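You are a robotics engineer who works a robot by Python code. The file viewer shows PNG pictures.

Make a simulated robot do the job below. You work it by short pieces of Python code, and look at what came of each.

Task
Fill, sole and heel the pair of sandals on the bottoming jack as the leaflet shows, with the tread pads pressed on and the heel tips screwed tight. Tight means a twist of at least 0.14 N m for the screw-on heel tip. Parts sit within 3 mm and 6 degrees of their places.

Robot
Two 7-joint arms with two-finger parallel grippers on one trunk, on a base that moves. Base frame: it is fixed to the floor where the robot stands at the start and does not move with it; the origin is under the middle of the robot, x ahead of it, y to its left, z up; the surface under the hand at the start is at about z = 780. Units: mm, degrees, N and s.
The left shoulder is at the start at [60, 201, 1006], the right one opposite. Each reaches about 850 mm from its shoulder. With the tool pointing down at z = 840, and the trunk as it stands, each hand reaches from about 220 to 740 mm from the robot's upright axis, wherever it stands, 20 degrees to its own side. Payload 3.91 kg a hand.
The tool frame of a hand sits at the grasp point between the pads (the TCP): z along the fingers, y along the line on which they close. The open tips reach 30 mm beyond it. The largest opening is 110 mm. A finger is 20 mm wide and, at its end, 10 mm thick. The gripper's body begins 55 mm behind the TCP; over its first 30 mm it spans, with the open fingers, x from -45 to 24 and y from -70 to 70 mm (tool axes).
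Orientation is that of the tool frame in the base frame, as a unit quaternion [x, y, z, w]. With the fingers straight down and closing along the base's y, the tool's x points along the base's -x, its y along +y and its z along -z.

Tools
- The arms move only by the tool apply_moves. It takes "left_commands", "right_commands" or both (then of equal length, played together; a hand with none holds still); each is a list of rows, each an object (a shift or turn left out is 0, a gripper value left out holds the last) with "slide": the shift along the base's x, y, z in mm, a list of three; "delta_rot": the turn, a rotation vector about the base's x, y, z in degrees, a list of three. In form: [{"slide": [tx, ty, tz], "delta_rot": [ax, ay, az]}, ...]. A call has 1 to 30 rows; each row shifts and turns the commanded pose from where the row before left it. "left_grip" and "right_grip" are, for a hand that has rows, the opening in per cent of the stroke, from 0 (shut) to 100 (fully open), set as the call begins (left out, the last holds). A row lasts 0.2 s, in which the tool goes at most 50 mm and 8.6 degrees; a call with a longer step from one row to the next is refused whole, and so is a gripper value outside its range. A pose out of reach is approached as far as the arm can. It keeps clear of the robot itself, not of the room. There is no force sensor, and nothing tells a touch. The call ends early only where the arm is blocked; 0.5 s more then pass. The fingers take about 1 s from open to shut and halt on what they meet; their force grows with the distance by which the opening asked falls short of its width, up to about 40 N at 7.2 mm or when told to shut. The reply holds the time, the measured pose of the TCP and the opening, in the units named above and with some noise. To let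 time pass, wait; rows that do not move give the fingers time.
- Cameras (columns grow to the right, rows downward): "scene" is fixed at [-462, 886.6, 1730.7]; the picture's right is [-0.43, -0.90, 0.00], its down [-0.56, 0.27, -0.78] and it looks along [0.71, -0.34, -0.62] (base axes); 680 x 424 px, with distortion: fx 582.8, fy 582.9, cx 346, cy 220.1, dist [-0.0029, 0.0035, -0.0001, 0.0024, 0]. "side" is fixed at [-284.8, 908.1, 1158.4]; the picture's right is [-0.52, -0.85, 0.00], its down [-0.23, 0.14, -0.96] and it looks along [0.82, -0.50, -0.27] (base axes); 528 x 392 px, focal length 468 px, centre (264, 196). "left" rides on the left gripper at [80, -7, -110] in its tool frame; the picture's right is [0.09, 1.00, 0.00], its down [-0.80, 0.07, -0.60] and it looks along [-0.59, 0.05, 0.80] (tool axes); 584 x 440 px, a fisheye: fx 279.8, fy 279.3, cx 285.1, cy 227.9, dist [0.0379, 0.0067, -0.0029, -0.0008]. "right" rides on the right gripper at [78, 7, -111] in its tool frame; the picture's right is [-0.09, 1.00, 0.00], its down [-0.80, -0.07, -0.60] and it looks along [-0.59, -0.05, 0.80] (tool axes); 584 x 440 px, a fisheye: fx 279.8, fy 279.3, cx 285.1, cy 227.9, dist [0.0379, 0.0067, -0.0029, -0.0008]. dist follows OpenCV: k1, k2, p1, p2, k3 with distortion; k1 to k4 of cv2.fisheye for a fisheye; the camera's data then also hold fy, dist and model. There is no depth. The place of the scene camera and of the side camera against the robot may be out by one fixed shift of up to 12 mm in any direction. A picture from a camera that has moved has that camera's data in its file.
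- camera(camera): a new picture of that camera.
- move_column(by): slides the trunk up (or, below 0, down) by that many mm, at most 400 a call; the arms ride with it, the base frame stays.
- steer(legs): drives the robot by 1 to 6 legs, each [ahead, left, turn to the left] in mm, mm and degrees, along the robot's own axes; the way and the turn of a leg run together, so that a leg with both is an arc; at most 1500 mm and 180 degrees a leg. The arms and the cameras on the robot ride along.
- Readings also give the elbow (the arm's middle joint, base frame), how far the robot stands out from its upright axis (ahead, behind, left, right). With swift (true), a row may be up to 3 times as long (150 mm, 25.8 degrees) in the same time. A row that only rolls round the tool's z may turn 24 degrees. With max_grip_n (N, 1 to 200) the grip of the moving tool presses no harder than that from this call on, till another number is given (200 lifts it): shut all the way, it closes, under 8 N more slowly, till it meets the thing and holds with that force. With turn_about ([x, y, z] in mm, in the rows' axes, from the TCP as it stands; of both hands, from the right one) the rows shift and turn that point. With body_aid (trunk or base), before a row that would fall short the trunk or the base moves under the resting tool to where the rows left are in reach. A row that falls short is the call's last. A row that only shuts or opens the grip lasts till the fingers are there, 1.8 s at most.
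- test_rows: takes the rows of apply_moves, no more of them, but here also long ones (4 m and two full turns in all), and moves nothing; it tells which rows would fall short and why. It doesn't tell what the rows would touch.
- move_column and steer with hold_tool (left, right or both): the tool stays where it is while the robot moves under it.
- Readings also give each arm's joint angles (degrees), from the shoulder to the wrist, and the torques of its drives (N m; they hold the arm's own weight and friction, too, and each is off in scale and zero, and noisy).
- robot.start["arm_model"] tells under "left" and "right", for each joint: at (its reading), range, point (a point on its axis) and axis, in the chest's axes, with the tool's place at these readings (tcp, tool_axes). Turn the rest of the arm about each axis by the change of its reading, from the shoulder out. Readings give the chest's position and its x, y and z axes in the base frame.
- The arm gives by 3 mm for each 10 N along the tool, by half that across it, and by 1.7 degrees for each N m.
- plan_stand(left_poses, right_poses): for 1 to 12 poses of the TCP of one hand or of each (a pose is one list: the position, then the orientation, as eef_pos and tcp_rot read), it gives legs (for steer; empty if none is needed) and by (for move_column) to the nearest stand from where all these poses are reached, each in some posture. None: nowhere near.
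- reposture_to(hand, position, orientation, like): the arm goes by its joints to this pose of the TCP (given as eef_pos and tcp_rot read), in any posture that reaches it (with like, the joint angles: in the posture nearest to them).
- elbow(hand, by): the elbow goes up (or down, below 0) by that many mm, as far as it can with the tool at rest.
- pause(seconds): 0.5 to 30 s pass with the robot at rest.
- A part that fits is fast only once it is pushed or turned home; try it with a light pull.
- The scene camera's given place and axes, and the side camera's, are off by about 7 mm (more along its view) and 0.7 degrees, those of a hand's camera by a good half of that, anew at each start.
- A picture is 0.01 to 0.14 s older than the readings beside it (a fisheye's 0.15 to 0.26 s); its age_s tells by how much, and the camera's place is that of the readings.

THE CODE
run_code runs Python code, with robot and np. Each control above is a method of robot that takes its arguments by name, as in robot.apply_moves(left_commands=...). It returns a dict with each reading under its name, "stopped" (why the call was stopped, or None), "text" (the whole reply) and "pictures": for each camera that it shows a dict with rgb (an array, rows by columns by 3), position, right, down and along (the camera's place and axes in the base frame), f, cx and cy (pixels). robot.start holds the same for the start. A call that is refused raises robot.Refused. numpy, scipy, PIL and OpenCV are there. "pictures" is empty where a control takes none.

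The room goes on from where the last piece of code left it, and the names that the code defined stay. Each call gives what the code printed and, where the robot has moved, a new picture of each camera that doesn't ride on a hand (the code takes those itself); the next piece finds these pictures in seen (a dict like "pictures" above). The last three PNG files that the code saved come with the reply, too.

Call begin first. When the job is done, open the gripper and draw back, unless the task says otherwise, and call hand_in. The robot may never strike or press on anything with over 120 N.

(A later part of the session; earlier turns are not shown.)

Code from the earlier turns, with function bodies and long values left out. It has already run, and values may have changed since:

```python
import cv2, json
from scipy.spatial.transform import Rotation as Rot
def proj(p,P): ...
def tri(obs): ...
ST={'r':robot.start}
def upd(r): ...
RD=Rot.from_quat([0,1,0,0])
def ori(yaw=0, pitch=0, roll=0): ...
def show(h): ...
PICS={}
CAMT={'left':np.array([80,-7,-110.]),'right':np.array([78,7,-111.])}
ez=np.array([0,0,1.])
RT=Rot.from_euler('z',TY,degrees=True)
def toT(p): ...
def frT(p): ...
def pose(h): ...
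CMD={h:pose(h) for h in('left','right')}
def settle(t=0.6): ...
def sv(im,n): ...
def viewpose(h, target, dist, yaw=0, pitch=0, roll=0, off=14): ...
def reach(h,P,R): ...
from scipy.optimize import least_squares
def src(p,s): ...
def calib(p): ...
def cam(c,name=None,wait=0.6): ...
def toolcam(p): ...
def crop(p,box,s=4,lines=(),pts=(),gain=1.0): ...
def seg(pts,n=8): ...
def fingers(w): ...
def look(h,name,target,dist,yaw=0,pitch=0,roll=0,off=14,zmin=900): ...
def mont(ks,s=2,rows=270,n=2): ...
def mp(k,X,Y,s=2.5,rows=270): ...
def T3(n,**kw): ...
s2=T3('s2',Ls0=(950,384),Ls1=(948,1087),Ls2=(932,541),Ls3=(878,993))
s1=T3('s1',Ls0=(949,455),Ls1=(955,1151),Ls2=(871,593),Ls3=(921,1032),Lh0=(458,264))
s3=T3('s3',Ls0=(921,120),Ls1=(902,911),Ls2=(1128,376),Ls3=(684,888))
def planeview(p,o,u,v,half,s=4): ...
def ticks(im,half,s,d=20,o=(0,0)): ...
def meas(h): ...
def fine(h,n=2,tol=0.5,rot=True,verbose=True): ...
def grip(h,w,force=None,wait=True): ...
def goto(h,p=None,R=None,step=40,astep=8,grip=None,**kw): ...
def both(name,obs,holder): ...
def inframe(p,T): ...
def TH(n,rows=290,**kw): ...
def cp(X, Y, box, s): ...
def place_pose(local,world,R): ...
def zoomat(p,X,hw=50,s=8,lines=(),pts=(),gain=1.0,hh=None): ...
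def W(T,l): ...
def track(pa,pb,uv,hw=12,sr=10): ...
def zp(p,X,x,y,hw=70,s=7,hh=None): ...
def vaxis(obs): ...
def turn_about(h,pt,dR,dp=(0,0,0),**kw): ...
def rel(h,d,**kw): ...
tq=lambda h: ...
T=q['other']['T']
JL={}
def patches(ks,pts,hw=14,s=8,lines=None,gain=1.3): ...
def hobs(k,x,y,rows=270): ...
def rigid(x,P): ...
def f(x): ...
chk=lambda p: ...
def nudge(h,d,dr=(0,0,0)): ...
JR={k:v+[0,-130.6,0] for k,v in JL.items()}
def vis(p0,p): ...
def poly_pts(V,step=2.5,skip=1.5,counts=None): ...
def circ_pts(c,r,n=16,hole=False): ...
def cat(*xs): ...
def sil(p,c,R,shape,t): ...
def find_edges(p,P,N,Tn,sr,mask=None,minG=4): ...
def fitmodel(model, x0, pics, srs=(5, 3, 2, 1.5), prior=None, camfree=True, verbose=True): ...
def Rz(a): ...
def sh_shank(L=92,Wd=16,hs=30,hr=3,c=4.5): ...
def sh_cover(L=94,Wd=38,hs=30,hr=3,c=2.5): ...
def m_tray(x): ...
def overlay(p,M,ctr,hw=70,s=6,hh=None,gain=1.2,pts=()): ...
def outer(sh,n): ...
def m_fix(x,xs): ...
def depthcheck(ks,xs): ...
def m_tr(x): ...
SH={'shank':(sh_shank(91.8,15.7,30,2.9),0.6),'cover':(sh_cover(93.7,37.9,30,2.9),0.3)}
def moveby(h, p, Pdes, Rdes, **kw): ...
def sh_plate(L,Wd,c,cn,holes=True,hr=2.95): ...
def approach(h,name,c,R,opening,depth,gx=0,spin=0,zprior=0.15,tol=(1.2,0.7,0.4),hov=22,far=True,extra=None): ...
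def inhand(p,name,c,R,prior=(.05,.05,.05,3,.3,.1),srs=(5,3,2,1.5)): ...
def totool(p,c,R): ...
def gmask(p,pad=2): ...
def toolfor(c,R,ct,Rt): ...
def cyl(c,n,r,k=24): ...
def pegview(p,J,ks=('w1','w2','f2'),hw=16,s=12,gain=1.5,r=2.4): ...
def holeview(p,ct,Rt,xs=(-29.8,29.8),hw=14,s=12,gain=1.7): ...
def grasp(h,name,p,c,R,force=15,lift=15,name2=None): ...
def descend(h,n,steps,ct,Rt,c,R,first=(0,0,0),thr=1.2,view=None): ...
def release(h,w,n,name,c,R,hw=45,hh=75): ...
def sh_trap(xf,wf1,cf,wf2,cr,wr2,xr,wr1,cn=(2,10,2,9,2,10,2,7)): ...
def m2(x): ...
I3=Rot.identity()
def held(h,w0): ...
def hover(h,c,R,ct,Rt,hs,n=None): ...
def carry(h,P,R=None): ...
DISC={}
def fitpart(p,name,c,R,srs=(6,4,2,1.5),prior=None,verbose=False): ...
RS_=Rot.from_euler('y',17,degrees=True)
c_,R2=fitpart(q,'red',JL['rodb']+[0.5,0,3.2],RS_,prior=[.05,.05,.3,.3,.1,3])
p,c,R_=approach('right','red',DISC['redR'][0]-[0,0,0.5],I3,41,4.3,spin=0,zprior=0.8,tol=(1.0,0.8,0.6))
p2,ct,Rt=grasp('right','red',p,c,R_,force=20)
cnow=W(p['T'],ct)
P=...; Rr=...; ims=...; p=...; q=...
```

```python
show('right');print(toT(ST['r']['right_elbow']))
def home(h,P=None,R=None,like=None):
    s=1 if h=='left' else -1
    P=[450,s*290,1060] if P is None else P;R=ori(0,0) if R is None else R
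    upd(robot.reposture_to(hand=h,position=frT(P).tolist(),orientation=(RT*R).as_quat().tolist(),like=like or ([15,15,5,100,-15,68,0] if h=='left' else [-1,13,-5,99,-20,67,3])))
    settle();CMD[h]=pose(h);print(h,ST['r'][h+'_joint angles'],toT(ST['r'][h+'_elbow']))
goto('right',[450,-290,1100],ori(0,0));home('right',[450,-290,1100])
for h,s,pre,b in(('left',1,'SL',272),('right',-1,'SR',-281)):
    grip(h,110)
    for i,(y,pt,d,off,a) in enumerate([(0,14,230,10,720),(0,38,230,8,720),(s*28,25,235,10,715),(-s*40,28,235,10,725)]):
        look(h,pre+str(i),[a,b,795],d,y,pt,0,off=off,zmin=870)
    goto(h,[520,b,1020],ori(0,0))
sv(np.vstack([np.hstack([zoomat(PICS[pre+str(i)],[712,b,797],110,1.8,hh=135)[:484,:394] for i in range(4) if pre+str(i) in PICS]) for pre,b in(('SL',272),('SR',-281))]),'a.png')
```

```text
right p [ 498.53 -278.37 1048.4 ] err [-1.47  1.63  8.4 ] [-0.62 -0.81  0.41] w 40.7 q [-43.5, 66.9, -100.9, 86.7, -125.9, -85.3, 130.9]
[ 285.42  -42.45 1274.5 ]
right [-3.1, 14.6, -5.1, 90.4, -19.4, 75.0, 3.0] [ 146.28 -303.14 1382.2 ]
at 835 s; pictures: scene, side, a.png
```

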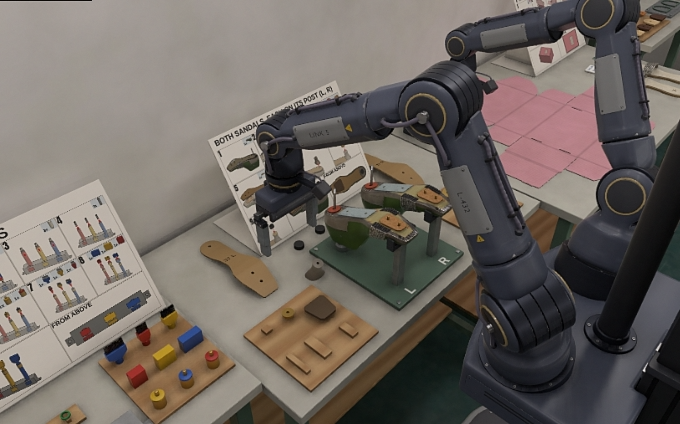

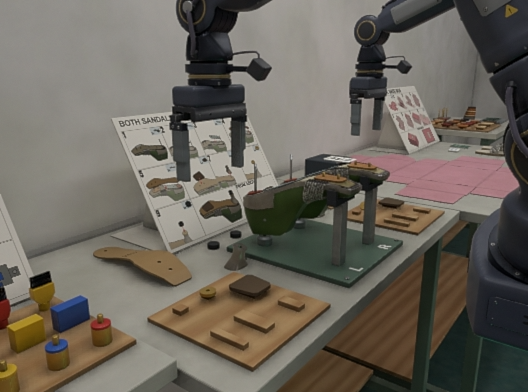

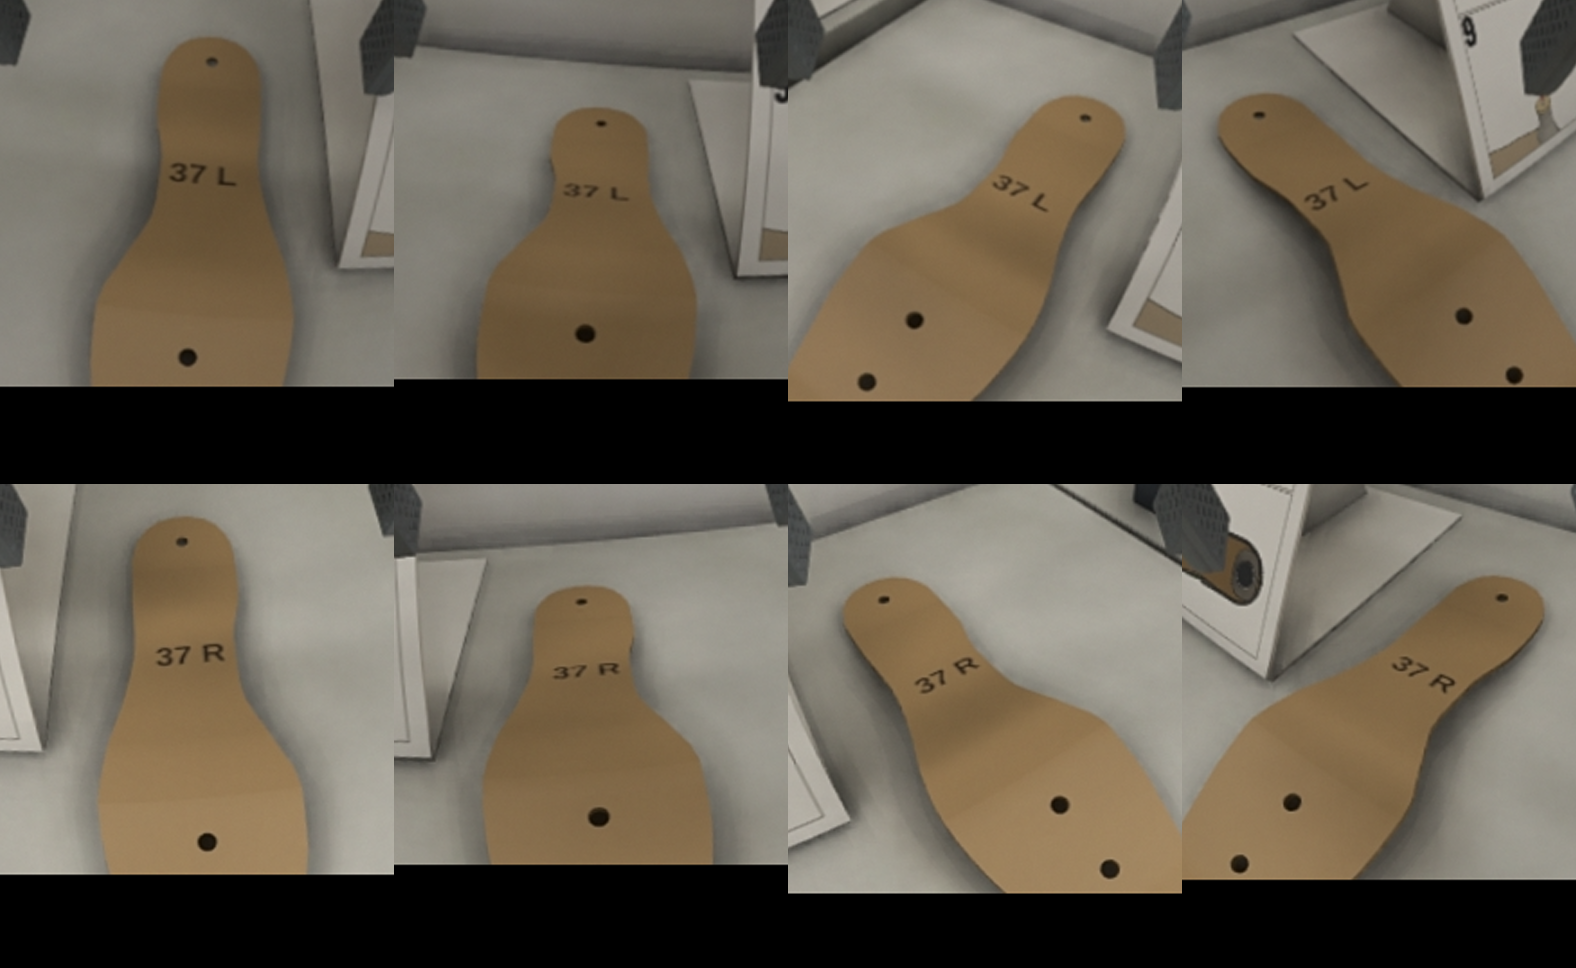

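```python
def blob(p,X,r=3,dark=True):
    uv=proj(p,X);rp=r*280/np.linalg.norm(X-p['position']);g=p['rgb'][...,0].astype(float)
    for it in range(4):
        R_=int(rp*1.8+3);x,y=int(round(uv[0])),int(round(uv[1]))
        if y-R_<0 or x-R_<0 or x+R_>583: return None
        w=g[y-R_:y+R_+1,x-R_:x+R_+1];yy,xx=np.mgrid[y-R_:y+R_+1,x-R_:x+R_+1]
        bg=np.median(w);m=np.clip((bg-w)/(bg-w.min())*2-0.35,0,1)*(np.hypot(xx-uv[0],yy-uv[1])<rp*1.5+2.5)
        if m.sum()<2:return None
        uv=np.array([(m*xx).sum(),(m*yy).sum()])/m.sum()
    return uv
SOLE={}
for sd_,ks,H in(('L',['SL0','SL1','SL2','SL3','Ls0','Ls1','Ls2','Ls3'],[s1,s2,s3]),('R',['SR0','SR1','SR2','SR3','Rs0','Rs1','Rs2','Rs3'],[[631.7,-281,797.9],[661.1,-281,804],[825,-280.8,785.7]])):
    out=[]
    for X_ in H:
        o=[(PICS[k],*uv) for k in ks for uv in [blob(PICS[k],np.array(X_,float))] if uv is not None]
        Xp,e=tri(o);out.append(Xp);print(sd_,Xp,len(o),np.abs(e).max())
    SOLE[sd_]=dict(H=np.array(out),ks=ks)
    print(np.linalg.norm(out[1]-out[0]),np.linalg.norm(out[2]-out[1]),np.degrees(np.arctan2(*(out[1]-out[0])[[2,0]])),np.degrees(np.arctan2(*(out[2]-out[1])[[2,0]])))
AS=np.arange(606,842,8.);z0=np.interp(AS,[600,615,633,662,680,700,750,800,825,845],[783,790.5,797,803.6,807,805.5,796,787.5,785.1,783])
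def solefit(sd_):
    S_=SOLE[sd_];pics=[PICS[k] for k in S_['ks']];b0=S_['H'][:,1].mean();Y=[]
    for a,z in zip(AS,z0):
        p=pics[4] if a<680 else pics[0];bb=np.arange(-50,50,0.25);uv=proj(p,np.c_[a+0*bb,b0+bb,z+0*bb]).astype(np.float32)
        c=cv2.remap(p['rgb'],uv[None,:,0],uv[None,:,1],cv2.INTER_LINEAR)[0].astype(float);m=(c[:,0]-c[:,2])/(c[:,0]+1)>0.25
        Y.append([bb[m].max(),bb[m].min()])
    Y=np.array(Y);n=len(AS);x=np.r_[z0,Y[:,0],Y[:,1],np.zeros(3*len(pics))]
    def curves(x):
        P=[np.c_[AS,b0+x[n*(j+1):n*(j+2)],x[:n]] for j in(0,1)];T=[np.gradient(q,axis=0) for q in P];T=np.vstack(T);T/=np.linalg.norm(T,axis=1)[:,None]
        return np.vstack(P),T
    def pc(i,x): q=dict(pics[i]);q['position']=q['position']+x[3*n+3*i:3*n+3*i+3];return q
    for sr in(4,2.5,1.5,1.5):
        P,T=curves(x);E=[find_edges(pc(i,x),P,None,T,sr,gmask(pics[i])) for i in range(len(pics))]
        def f(x):
            P,T=curves(x);r=[np.einsum('ij,ij->i',proj(pc(i,x),P)-uv,nn)[ok] for i,(uv,nn,ok) in enumerate(E)]
            return np.r_[np.concatenate(r),x[3*n:]*1.5,0.5*np.diff(x[:n],2),0.1*np.diff(x[n:2*n],2),0.1*np.diff(x[2*n:3*n],2)]
        x=least_squares(f,x,loss='soft_l1',f_scale=0.4,max_nfev=8).x
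    S_['P'],S_['T']=curves(x);S_['b0']=b0;return x[:3*n].reshape(3,n)
a_=solefit('L');b_=solefit('R');print(np.c_[AS,a_.T,b_.T].round(1))
```

```text
L [632.57 272.08 797.35] 4 0.4
L [661.75 271.85 803.7 ] 8 1.1
L [825.71 271.96 785.05] 8 0.7
29.87036277286037 165.01583631260212 12.269712260594144 -6.488905321050339
R [ 632.19 -281.05  797.86] 5 1.5
R [ 661.74 -280.88  804.14] 8 1.2
R [ 825.42 -280.68  785.86] 8 0.7
30.213003744694745 164.69511980215628 12.00813478153593 -6.372628779041535
[[606.  787.7  23.7 -23.8 789.   23.5 -24.1]
 [614.  791.4  26.4 -26.4 792.6  26.1 -26.6]
 [622.  794.5  28.4 -28.6 795.8  28.1 -28.7]
 [630.  796.5  30.2 -30.3 797.6  30.  -30.3]
 [638.  798.3  31.8 -32.2 799.4  32.  -32. ]
 [646.  800.   33.7 -34.2 801.2  34.1 -33.7]
 [654.  801.8  35.2 -36.  803.1  35.7 -35.1]
 [662.  803.6  35.7 -37.2 804.9  37.  -35.8]
 [670.  805.5  36.1 -38.1 806.6  38.  -36.1]
 [678.  806.8  36.2 -38.6 807.9  38.5 -36.1]
 [686.  806.6  34.7 -38.2 807.6  38.  -34.7]
 [694.  805.8  31.4 -37.1 807.   36.9 -31.3]
 [702.  804.9  28.1 -35.6 806.   35.4 -28. ]
 [710.  803.5  24.7 -33.4 804.5  33.3 -24.5]
 [718.  802.   21.7 -31.2 803.   30.9 -21.5]
 [726.  800.5  20.2 -29.  801.5  29.1 -20.1]
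 [734.  799.1  20.  -27.6 800.1  27.6 -19.8]
 [742.  797.6  20.1 -26.3 798.5  26.4 -20. ]
 [750.  796.1  20.4 -25.7 796.9  25.8 -20.2]
 [758.  794.6  21.  -25.5 795.4  25.8 -20.9]
 [766.  793.3  22.7 -25.9 794.1  26.2 -22.5]
 [774.  792.   24.8 -26.6 792.8  26.9 -24.5]
 [782.  790.6  26.4 -27.1 791.4  27.3 -26.1]
 [790.  789.3  27.1 -27.3 789.8  27.7 -26.9]
 [798.  787.7  27.6 -27.6 787.9  28.  -27.4]
 [806.  785.8  28.2 -28.1 785.9  28.6 -28.2]
 [814.  784.3  28.4 -28.6 784.2  29.6 -28.4]
 [822.  783.7  28.4 -28.1 784.3  28.6 -27.8]
 [830.  783.8  25.1 -25.2 784.8  25.6 -24.7]
 [838.  783.9  20.2 -20.3 785.1  20.1 -19.6]]
at 835 s; pictures: none, as the robot has not moved
```

```python
RSo=Rot.from_euler('y',-12.4,degrees=True)
for sd_ in 'LR':
    S_=SOLE[sd_];o=S_['H'][1];P_=S_['P'].copy()
    if sd_=='R':P_[:,2]-=0.5
    loc=RSo.inv().apply(P_-o);T_=RSo.inv().apply(S_['T']);S_['h']=RSo.inv().apply(S_['H']-o)
    n=len(AS);Pm=np.vstack([(loc[:n-1]+loc[1:n])/2,(loc[n:-1]+loc[n+1:])/2]);Tm=np.vstack([np.diff(loc[:n],axis=0),np.diff(loc[n:],axis=0)]);Tm/=np.linalg.norm(Tm,axis=1)[:,None]
    Pl=[loc,Pm];Tl=[T_,Tm]
    for hc,sl in zip(S_['h'],(0,0,12)):
        c2,n2=circ_pts((0,0),2.95,12);Rh=Rot.from_euler('y',sl,degrees=True)
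        Pl.append(hc+Rh.apply(np.c_[c2,0*c2[:,0]]));Tl.append(Rh.apply(np.c_[-n2[:,1],n2[:,0],0*c2[:,0]]))
    S_['Pl']=np.vstack(Pl);S_['Tl']=np.vstack(Tl);print(S_['h'])
def fit3d(p,S_,c,R,prior=(.1,.1,.3,1,1,.2),srs=(6,4,2,1.5),ctr=(70,0,-20)):
    x=np.zeros(6);m=gmask(p);ctr=np.array(ctr,float)
    def ps(x):R2=R*Rot.from_rotvec(x[3:],degrees=True);return c+R.apply(ctr+x[:3])-R2.apply(ctr),R2
    for sr in srs:
        c2,R2=ps(x);uv,nn,ok=find_edges(p,c2+R2.apply(S_['Pl']),None,R2.apply(S_['Tl']),sr,m)
        def f(x):
            c2,R2=ps(x);return np.r_[np.einsum('ij,ij->i',proj(p,c2+R2.apply(S_['Pl']))-uv,nn)[ok],x*np.array(prior)]
        s=least_squares(f,x,loss='cauchy',f_scale=0.35*max(1,sr/2),max_nfev=15);x=s.x
    ST['res']=(int(ok.sum()),np.median(np.abs(s.fun[:-6])).round(2));return ps(x)
def soleview(p,S_,c,R,s=2.5):
    box=(150,0,430,285);im=crop(p,box,s,gain=1.3)
    for q in (proj(p,c+R.apply(S_['Pl']))-box[:2])*s: cv2.circle(im,tuple((q*16).astype(int)),14,(0,255,0),-1,cv2.LINE_AA,4)
    return im[::-1,::-1].copy()
def approach_sole(h,sd_):
    S_=SOLE[sd_];c=S_['H'][1].copy();R=RSo;g=np.array([72,-4.3 if sd_=='L' else 4.3,-20.9-5.3+30])
    Pd,Rd=c+R.apply(g),R*RD;up=R.apply(ez);print(reach(h,Pd+up*60,Rd))
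    goto(h,Pd+up*70,Rd,grip=64/1.1);goto(h,Pd+up*28,Rd,step=20)
    for i,hh in enumerate([10,0,0,0,0,0]):
        p=cam(h);c,R=fit3d(p,S_,c,R,prior=(.1,.1,.5,10,10,.2));Pd,Rd=c+R.apply(g),R*RD
        e=R.inv().apply(p['T'][0]-Pd);print(i,c,R.as_rotvec(degrees=True),'err',e,ST['res'])
        if i>=2 and np.all(np.abs(e)<(1.5,0.9,0.8)) or i==5:break
        moveby(h,p,Pd+up*hh,Rd,step=10)
    show(h);return p,c,R
p,c,R_=approach_sole('left','L');sv(soleview(p,SOLE['L'],c,R_),'a.png')
```

```text
[[-29.87   0.23   0.07]
 [  0.     0.     0.  ]
 [156.13   0.11 -53.42]]
[[-30.21  -0.17   0.21]
 [  0.     0.     0.  ]
 [155.93   0.2  -53.  ]]
(True, 'every row is in reach')
0 [661.15 271.26 802.77] [  0.01 -12.4   -0.09] err [ 0.28 -0.2  25.53] (126, np.float64(0.15))
1 [660.88 271.73 804.16] [  0.   -12.39   0.01] err [-0.37  0.7  10.84] (109, np.float64(0.17))
2 [662.23 271.84 803.75] [  0.   -12.39  -0.01] err [0.75 0.87 0.8 ] (100, np.float64(0.15))
left p [731.87 267.78 823.4 ] err [1.49 0.35 0.08] [ 0.06 -0.13  0.09] w 64.7 q [0.4, 79.9, -28.7, 29.4, 10.9, 57.8, -9.2]
at 842 s; pictures: scene, side, a.png
```

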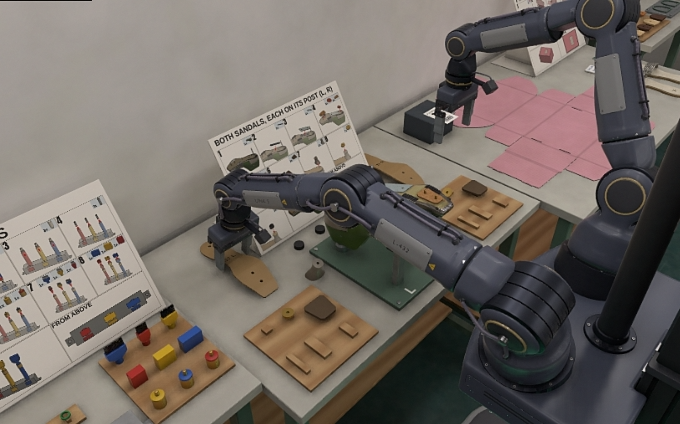

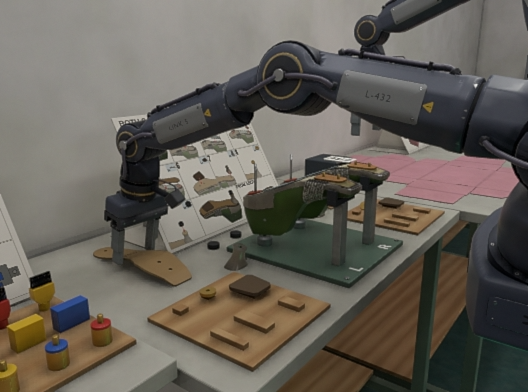

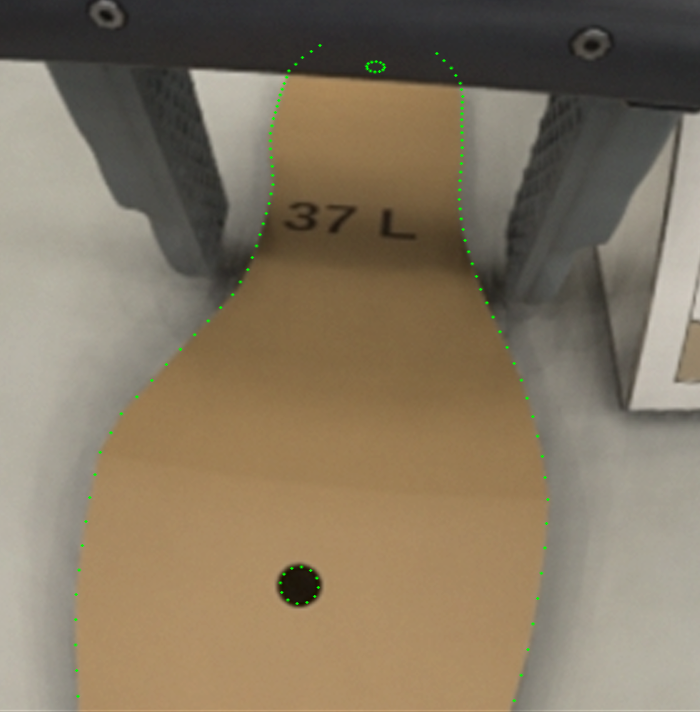

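```python
for sd_ in 'LR':
    S_=SOLE[sd_];n0=len(S_['Pl'])-36
    for j in(0,1): sl=slice(n0+12*j,n0+12*j+12);S_['Pl'][sl]=S_['h'][j]+(S_['Pl'][sl]-S_['h'][j])*3.4/2.95
def grasp_sole(h,sd_,p,c,R):
    ct,Rt=totool(p,c,R);w=grip(h,0,force=35);p1=cam(h)
    rel(h,[0,0,20],step=5);p2=cam(h);ST['w0']=p2['w'];print('w',w,p2['w'],ct,(Rt*RD.inv()).as_rotvec(degrees=True))
    for q in(p1,p2):
        ct,Rt=fit3d(toolcam(q),SOLE[sd_],ct,Rt,prior=(.1,.1,.5,.5,.3,.1),srs=(9,6,4,2,1.5));print(ct,(Rt*RD.inv()).as_rotvec(degrees=True),ST['res'],'s3',ct+Rt.apply(SOLE[sd_]['h'][2]))
    sv(soleview(toolcam(p2),SOLE[sd_],ct,Rt),'a.png');return p2,ct,Rt
p2,ct,Rt=grasp_sole('left','L',p,c,R_)
```

```text
w 52.7 52.7 [72.76  3.46  4.46] [-0.1   0.1   0.02]
[72.53  3.28  4.11] [-0.22 -0.02  0.07] (92, np.float64(0.15)) s3 [-83.62   3.4   57.46]
[72.56  3.29  4.11] [-0.26 -0.01  0.13] (92, np.float64(0.1)) s3 [-83.57   3.29  57.52]
at 846 s; pictures: scene, side, a.png
```

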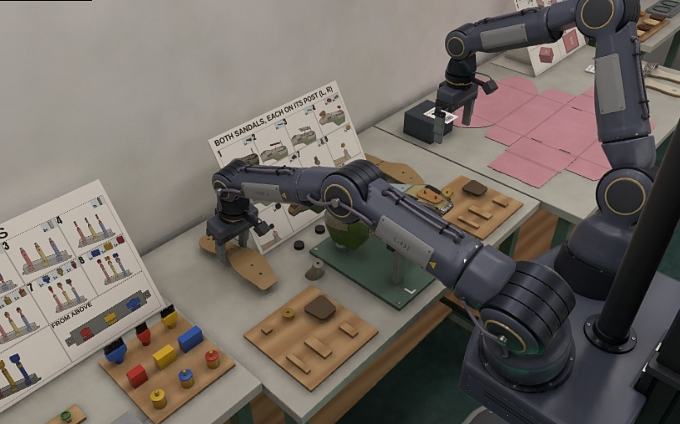

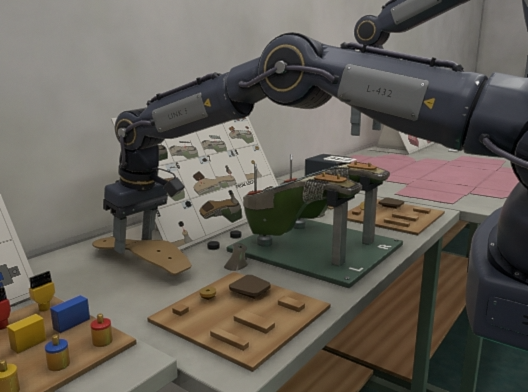

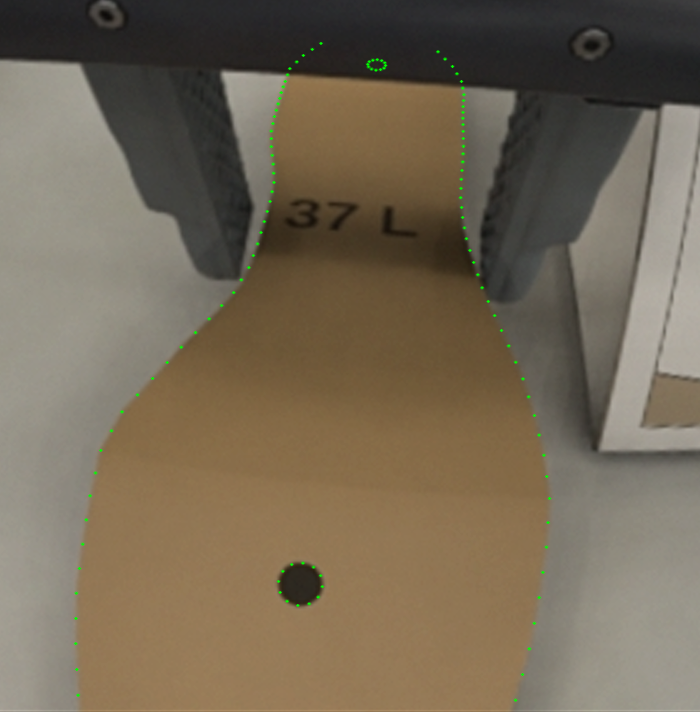

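```python
RODL=np.array([600.8,60.5,959.5]);RODR=np.array([600.8,-70.0,959.5])
h3=SOLE['L']['h'][2]
carry('left',[690,270,900]);carry('left',[600,270,1040],ori(0,5));carry('left',[520,60,1070],ori(0,0))
p=cam('left');c_,R2=fit3d(toolcam(p),SOLE['L'],ct,Rt,prior=(.1,.1,.5,.5,.3,.1));print(c_,(R2*RD.inv()).as_rotvec(degrees=True))
ct,Rt=c_,R2;c3t=ct+Rt.apply(h3)
p=hover('left',RODL,I3,c3t,Rt,[30,18])
P,Rr=viewpose('right',RODL+[-15,0,10],255,88,55,0,off=14);print(P,P+Rr.apply(CAMT['right']))
goto('right',[560,-230,1080],ori(60,30));goto('right',P,Rr);show('right')
q=both('oA','right','left');T=q['other']['T']
sv(zoomat(q,RODL+[0,0,10],30,10,[seg([RODL-[0,0,50],RODL+[0,0,0]])],[W(T,c3t)],1.4),'a.png');sv(mont(['oA'],2,290,1),'b.png')
```

```text
Traceback (most recent call last):
  File "code95", line 4, in <module>
    carry('left',[690,270,900]);carry('left',[600,270,1040],ori(0,5));carry('left',[520,60,1070],ori(0,0))
                                ~~~~~^^^^^^^^^^^^^^^^^^^^^^^^^^^^^^^^
  File "code83", line 14, in carry
    def carry(h,P,R=None): goto(h,P,R,step=22,astep=5);held(h,ST['w0'])
                                                       ~~~~^^^^^^^^^^^^
  File "code83", line 4, in held
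    if abs(w-w0)>1.5: raise RuntimeError('grip changed %s -> %s'%(w0,w))
                      ^^^^^^^^^^^^^^^^^^^^^^^^^^^^^^^^^^^^^^^^^^^^^^^^^^
RuntimeError: grip changed 52.7 -> 0.0
at 849 s; pictures: scene, side
```

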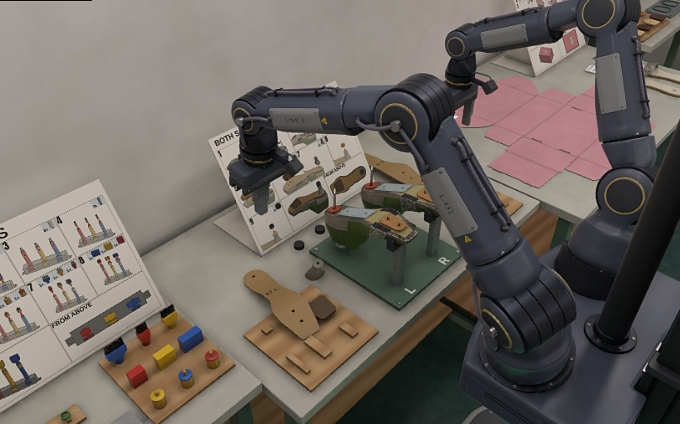

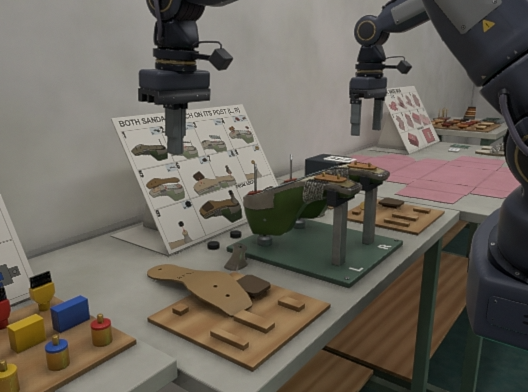

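```python
show('left');grip('left',110)
look('left','D0',[540,280,800],260,0,0,0,off=12,zmin=900)
look('left','D1',[540,280,800],260,0,32,0,off=10,zmin=900)
look('left','D2',[540,280,800],250,-70,40,0,off=10,zmin=890)
sv(np.hstack([zoomat(PICS[k],[540,280,800],120,2.2,hh=125)[:548,:526] for k in('D0','D1','D2')]),'a.png')
```

```text
left p [ 601.63  271.6  1039.5 ] err [ 1.63  1.6  -0.5 ] [-0.02 -0.02 -0.02] w 0.0 q [-17.6, 43.8, -35.1, 64.3, 4.8, 69.4, -9.9]
at 857 s; pictures: scene, side, a.png
```

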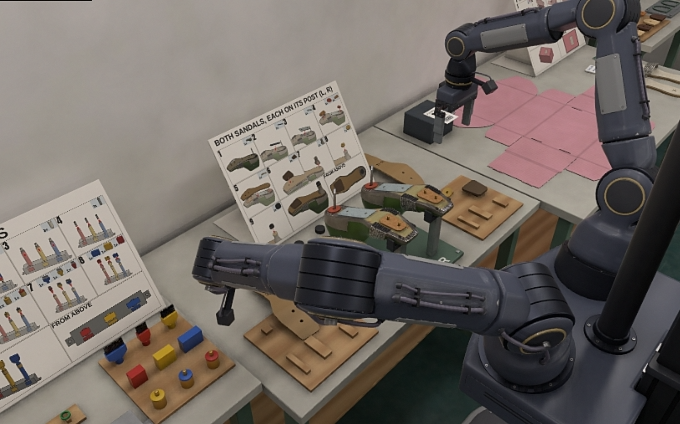

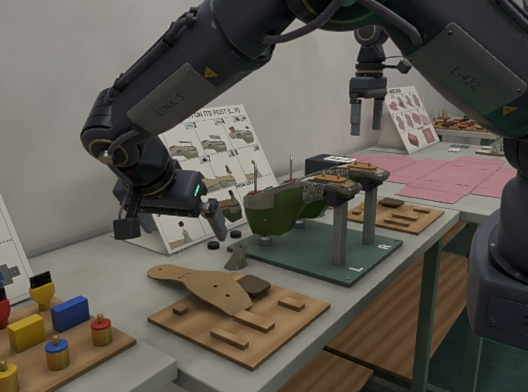

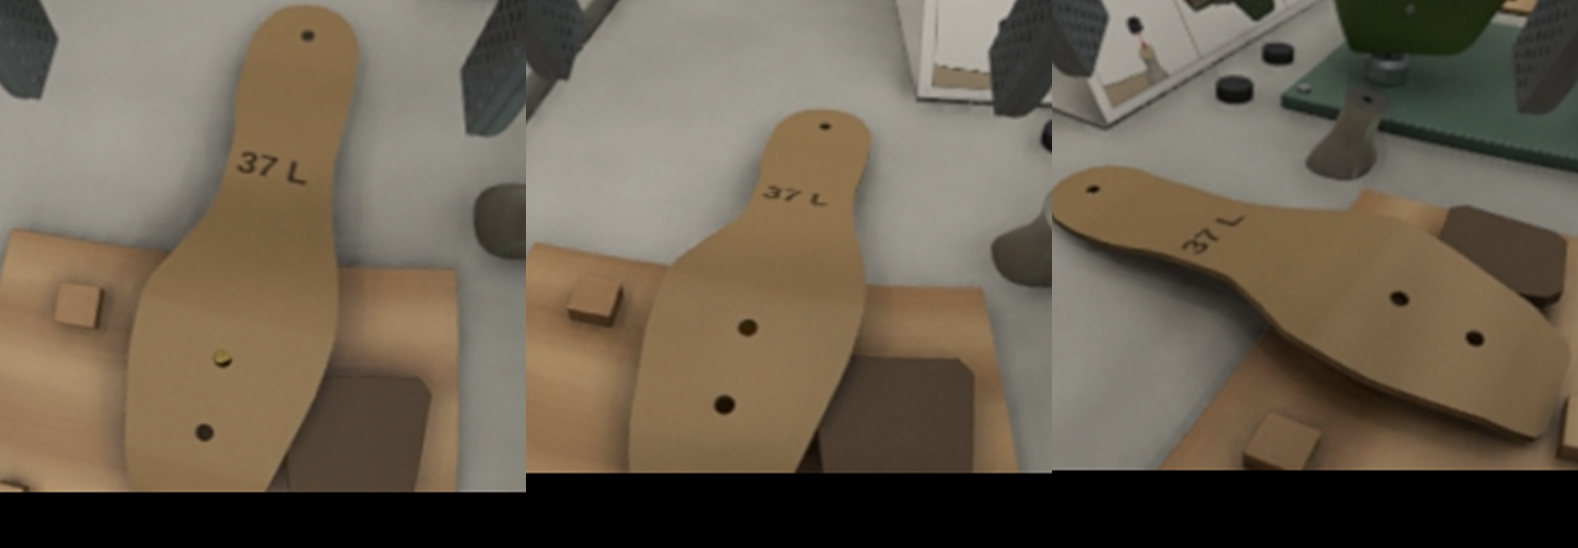

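```python
import inspect
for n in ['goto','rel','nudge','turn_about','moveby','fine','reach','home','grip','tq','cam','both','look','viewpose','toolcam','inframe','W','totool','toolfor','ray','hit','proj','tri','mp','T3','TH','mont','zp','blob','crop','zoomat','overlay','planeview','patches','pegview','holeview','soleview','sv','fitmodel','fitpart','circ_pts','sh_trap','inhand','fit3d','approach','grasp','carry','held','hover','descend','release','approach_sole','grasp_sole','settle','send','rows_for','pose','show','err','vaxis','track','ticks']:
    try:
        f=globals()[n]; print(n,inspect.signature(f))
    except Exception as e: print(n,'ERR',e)
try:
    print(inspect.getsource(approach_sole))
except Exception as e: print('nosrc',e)
print({k:(np.round(v,1).tolist() if np.size(v)<20 else np.shape(v)) if not isinstance(v,(dict,str)) else type(v) for k,v in SOLE['L'].items()})
print(show('left'),show('right'))
```

```text
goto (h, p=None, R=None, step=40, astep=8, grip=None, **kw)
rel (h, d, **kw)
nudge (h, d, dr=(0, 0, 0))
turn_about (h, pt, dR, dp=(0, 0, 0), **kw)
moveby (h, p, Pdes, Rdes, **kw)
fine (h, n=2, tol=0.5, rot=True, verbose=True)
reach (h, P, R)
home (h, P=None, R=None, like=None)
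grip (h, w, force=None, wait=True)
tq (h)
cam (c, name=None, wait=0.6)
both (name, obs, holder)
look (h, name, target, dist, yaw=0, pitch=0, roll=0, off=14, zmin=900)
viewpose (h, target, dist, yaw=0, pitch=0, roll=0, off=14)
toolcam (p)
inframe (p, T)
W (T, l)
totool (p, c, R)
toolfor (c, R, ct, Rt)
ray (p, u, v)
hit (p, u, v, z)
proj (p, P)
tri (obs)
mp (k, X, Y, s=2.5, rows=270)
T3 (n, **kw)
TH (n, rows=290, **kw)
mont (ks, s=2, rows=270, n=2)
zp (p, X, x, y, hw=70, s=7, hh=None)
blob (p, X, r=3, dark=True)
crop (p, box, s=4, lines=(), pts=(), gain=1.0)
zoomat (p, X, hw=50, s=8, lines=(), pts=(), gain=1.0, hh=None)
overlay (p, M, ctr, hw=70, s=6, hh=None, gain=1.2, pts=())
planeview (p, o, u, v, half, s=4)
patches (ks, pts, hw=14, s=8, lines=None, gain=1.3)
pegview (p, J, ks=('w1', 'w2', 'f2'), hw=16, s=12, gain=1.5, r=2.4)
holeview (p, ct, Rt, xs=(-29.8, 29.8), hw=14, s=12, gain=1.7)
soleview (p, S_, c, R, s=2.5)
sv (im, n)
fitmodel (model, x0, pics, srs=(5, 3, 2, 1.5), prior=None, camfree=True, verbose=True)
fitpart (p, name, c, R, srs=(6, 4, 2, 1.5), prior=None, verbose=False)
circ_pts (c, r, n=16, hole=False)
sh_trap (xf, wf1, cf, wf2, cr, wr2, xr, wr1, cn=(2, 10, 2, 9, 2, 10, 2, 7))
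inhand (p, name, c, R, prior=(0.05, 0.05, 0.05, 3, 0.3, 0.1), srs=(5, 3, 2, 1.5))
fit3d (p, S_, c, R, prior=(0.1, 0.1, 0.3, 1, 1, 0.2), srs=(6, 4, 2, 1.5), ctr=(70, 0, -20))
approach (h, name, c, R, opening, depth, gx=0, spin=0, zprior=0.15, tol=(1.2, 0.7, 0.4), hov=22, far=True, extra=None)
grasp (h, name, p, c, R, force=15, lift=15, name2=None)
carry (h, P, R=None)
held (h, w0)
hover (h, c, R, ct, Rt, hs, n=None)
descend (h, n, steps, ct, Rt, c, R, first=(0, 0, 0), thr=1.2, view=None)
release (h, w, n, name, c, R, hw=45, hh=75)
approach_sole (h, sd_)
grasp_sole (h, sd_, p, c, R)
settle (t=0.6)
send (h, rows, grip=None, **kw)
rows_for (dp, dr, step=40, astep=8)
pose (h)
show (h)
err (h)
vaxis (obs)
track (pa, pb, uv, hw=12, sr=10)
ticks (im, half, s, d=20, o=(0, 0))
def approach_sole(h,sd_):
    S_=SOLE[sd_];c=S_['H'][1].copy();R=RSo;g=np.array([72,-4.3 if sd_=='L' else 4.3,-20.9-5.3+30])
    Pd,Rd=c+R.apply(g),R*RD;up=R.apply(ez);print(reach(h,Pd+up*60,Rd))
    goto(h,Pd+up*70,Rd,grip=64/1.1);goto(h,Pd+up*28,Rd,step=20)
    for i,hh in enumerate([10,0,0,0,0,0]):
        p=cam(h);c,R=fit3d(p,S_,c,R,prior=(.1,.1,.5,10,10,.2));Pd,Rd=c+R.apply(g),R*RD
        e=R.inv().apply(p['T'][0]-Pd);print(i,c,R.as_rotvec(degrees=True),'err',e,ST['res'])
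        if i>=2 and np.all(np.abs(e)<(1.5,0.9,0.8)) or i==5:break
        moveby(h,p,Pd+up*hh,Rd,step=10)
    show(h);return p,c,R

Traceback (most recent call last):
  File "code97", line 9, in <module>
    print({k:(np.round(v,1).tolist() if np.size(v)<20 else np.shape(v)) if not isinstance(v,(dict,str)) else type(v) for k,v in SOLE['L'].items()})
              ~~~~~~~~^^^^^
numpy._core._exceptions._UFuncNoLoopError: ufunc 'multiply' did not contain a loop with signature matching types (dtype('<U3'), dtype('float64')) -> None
at 857 s; pictures: none, as the robot has not moved
```

```python
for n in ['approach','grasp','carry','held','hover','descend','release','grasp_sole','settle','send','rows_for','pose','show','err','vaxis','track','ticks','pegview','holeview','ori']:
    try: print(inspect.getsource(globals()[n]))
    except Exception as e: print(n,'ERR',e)
np.set_printoptions(precision=1,suppress=True,linewidth=170)
for k,v in SOLE['L'].items(): print(k,v)
print(SH.keys())
show('left');show('right')
```

```text
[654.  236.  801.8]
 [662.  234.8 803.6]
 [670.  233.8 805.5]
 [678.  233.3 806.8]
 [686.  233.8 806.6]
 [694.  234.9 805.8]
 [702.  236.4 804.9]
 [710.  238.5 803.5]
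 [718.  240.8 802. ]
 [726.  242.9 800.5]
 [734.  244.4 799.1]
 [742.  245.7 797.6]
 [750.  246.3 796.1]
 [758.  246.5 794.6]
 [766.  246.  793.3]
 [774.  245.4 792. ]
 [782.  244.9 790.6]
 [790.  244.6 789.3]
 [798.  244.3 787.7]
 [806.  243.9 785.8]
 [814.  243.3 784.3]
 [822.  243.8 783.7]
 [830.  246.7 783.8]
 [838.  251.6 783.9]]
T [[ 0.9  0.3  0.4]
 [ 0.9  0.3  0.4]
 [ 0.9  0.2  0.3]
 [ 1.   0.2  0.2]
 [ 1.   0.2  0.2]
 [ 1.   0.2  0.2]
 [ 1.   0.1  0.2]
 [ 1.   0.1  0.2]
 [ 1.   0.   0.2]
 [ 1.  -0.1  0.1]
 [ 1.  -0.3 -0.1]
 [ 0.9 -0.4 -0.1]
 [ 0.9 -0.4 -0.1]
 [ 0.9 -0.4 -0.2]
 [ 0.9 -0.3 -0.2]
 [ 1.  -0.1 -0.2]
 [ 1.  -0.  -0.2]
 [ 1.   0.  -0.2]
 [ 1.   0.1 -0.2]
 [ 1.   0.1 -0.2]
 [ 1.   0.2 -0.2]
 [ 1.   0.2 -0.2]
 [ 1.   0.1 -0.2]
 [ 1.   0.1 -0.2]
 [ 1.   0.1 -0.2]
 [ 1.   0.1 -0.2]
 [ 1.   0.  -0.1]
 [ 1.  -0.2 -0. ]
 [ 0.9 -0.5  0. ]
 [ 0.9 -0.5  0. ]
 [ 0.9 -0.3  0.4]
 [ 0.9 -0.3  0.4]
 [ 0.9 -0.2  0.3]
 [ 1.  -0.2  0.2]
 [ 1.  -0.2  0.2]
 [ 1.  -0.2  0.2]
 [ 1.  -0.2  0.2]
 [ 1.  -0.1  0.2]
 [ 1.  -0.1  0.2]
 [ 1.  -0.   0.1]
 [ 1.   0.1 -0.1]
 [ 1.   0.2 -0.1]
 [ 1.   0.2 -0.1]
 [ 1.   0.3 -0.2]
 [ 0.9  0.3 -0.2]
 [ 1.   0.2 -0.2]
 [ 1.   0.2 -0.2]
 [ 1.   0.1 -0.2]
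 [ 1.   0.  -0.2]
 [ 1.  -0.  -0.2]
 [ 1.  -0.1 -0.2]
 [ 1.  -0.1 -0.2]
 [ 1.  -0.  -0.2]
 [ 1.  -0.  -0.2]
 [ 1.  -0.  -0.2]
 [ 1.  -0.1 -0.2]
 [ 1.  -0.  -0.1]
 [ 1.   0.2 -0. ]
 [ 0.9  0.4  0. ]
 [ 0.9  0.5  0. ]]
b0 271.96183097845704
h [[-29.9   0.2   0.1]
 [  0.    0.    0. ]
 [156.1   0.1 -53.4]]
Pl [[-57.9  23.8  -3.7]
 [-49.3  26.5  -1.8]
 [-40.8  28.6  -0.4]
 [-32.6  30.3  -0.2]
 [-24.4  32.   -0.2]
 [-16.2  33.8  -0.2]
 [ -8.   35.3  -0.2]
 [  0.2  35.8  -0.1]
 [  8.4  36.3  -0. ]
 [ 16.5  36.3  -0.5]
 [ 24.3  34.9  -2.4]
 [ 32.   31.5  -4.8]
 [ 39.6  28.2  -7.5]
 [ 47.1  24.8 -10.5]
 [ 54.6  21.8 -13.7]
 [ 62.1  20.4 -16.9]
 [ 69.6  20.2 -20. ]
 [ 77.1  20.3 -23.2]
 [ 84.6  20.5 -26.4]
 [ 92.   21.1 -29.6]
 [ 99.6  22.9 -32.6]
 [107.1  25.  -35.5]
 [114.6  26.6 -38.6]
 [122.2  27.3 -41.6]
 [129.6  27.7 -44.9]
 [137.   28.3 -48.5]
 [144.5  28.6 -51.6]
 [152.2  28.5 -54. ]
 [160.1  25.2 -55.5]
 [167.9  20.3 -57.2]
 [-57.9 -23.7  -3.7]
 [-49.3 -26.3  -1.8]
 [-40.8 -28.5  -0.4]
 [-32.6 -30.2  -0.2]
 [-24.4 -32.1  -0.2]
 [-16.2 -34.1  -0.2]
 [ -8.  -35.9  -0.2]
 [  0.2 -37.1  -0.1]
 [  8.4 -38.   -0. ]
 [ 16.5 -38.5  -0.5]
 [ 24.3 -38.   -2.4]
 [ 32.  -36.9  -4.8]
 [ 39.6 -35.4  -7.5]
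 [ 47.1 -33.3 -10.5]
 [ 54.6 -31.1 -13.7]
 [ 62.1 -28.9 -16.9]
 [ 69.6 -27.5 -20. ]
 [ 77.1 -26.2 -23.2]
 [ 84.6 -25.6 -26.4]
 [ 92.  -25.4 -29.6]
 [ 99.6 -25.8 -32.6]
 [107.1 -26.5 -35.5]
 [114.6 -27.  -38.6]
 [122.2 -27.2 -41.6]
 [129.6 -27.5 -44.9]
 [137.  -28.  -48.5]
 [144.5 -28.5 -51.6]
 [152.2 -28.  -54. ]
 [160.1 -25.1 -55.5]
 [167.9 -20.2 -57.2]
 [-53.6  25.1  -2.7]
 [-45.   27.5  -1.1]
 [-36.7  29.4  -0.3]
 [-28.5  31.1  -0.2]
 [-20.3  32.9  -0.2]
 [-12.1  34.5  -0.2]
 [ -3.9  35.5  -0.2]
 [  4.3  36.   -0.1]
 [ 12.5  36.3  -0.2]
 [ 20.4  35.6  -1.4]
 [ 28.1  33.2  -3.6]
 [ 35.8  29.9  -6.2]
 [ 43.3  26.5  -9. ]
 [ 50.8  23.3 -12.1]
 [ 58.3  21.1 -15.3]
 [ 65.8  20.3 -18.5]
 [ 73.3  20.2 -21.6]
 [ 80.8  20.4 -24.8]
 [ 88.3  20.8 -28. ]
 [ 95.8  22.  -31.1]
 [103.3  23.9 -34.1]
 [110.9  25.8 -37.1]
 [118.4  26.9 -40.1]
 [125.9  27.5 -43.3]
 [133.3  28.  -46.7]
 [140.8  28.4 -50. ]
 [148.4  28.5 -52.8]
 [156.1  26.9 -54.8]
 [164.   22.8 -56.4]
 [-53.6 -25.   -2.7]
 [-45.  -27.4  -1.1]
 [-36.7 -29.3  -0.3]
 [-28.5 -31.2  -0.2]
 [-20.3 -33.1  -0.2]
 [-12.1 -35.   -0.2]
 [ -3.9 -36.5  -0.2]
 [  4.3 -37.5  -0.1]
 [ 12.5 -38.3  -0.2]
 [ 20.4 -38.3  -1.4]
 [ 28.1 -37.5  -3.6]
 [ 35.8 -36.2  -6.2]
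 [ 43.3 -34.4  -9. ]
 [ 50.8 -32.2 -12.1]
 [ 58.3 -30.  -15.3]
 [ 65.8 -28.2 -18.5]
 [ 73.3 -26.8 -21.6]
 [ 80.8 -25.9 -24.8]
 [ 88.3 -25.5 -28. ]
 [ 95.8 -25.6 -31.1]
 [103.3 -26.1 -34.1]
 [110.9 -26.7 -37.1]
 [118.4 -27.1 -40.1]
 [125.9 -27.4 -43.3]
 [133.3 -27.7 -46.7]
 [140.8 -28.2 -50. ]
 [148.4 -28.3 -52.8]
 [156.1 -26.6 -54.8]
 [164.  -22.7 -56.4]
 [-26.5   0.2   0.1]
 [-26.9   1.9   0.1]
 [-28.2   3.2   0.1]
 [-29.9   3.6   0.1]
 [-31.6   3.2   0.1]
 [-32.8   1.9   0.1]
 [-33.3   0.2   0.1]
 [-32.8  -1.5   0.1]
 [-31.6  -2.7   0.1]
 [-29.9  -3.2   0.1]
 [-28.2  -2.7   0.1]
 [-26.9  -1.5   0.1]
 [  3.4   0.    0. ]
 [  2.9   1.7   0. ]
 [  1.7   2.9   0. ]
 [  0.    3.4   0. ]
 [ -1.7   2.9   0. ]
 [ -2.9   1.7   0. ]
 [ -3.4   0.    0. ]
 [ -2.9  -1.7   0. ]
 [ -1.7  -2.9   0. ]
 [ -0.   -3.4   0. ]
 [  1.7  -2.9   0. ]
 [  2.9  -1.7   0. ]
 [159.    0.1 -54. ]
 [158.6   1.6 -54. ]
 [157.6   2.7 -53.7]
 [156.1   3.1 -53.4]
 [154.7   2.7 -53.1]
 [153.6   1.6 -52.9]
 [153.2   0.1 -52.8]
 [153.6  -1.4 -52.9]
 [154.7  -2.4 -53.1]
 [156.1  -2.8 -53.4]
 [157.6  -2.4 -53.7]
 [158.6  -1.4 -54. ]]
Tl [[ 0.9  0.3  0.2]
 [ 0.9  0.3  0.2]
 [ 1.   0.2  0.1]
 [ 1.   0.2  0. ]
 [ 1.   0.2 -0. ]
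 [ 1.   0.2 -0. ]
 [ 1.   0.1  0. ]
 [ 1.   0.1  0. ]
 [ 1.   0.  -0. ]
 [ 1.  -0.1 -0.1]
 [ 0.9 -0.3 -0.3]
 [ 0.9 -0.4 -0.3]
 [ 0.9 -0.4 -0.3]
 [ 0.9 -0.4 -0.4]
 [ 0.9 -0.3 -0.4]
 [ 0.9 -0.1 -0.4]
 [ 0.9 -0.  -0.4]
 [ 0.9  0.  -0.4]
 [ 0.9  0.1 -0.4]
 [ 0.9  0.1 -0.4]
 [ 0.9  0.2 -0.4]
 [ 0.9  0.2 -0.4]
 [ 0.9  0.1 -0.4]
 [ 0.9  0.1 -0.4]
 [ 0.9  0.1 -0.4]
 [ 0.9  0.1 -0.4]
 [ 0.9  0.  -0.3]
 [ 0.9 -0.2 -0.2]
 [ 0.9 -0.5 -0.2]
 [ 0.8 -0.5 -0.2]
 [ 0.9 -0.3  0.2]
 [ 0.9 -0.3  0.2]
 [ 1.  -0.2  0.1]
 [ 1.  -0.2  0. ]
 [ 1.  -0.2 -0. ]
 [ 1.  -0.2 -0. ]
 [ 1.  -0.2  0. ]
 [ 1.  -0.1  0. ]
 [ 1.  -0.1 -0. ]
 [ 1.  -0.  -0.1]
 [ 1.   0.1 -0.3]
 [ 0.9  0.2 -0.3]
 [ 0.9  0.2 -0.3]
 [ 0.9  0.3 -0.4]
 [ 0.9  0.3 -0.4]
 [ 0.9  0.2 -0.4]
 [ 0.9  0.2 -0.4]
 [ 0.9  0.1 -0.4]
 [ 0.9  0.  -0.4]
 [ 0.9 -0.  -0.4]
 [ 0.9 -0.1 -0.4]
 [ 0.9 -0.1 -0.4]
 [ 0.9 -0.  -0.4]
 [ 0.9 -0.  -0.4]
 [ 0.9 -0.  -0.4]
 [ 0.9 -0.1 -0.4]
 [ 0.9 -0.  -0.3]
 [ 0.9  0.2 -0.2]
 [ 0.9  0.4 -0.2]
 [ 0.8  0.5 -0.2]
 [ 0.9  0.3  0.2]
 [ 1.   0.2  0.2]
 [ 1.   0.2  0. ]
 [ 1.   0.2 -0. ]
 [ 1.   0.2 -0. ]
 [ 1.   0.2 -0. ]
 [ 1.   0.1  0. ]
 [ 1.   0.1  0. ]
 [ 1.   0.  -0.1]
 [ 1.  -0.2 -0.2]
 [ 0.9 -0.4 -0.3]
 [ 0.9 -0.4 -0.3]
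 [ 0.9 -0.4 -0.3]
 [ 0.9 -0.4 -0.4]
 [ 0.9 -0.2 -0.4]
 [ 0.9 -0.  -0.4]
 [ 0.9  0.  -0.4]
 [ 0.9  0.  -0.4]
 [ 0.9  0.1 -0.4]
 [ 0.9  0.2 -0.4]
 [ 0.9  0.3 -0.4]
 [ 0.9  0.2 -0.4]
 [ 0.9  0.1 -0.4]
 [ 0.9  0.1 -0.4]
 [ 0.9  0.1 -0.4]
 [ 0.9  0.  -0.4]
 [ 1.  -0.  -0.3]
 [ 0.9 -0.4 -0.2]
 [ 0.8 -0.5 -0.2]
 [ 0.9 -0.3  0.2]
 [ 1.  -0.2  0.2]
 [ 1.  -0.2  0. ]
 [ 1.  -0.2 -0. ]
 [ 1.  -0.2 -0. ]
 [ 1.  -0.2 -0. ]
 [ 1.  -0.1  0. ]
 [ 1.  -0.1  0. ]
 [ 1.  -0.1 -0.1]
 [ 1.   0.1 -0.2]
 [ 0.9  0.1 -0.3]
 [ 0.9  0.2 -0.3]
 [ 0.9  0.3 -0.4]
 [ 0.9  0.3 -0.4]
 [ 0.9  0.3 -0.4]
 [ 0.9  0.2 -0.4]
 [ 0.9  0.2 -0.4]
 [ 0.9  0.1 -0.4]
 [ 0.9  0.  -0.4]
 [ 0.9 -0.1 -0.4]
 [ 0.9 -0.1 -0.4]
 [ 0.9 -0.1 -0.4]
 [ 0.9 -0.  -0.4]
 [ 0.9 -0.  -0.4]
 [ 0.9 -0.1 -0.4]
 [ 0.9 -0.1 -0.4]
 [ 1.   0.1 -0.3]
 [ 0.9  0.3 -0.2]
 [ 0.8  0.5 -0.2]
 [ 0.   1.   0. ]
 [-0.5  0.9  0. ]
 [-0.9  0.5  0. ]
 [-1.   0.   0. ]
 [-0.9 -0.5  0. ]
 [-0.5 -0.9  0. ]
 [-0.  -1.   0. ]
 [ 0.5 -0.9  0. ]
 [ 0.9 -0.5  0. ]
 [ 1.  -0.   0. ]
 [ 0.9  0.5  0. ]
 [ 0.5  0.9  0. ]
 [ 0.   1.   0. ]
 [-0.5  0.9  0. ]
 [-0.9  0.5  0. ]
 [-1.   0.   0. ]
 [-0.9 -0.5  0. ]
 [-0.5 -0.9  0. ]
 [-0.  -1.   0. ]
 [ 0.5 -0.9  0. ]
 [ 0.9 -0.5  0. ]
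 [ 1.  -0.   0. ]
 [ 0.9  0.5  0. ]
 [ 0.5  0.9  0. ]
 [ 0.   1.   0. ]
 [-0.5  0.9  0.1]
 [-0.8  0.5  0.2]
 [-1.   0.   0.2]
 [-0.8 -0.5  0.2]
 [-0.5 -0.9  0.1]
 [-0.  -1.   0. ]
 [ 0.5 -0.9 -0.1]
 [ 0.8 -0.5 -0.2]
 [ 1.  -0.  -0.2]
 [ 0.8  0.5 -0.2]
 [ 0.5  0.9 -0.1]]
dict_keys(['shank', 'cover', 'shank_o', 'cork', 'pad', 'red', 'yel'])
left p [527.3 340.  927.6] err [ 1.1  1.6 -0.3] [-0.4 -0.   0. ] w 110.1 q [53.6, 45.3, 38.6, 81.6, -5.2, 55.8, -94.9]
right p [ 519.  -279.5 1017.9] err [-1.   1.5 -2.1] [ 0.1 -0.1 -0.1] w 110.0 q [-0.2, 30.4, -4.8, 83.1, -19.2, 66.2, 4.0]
at 857 s; pictures: none, as the robot has not moved
```

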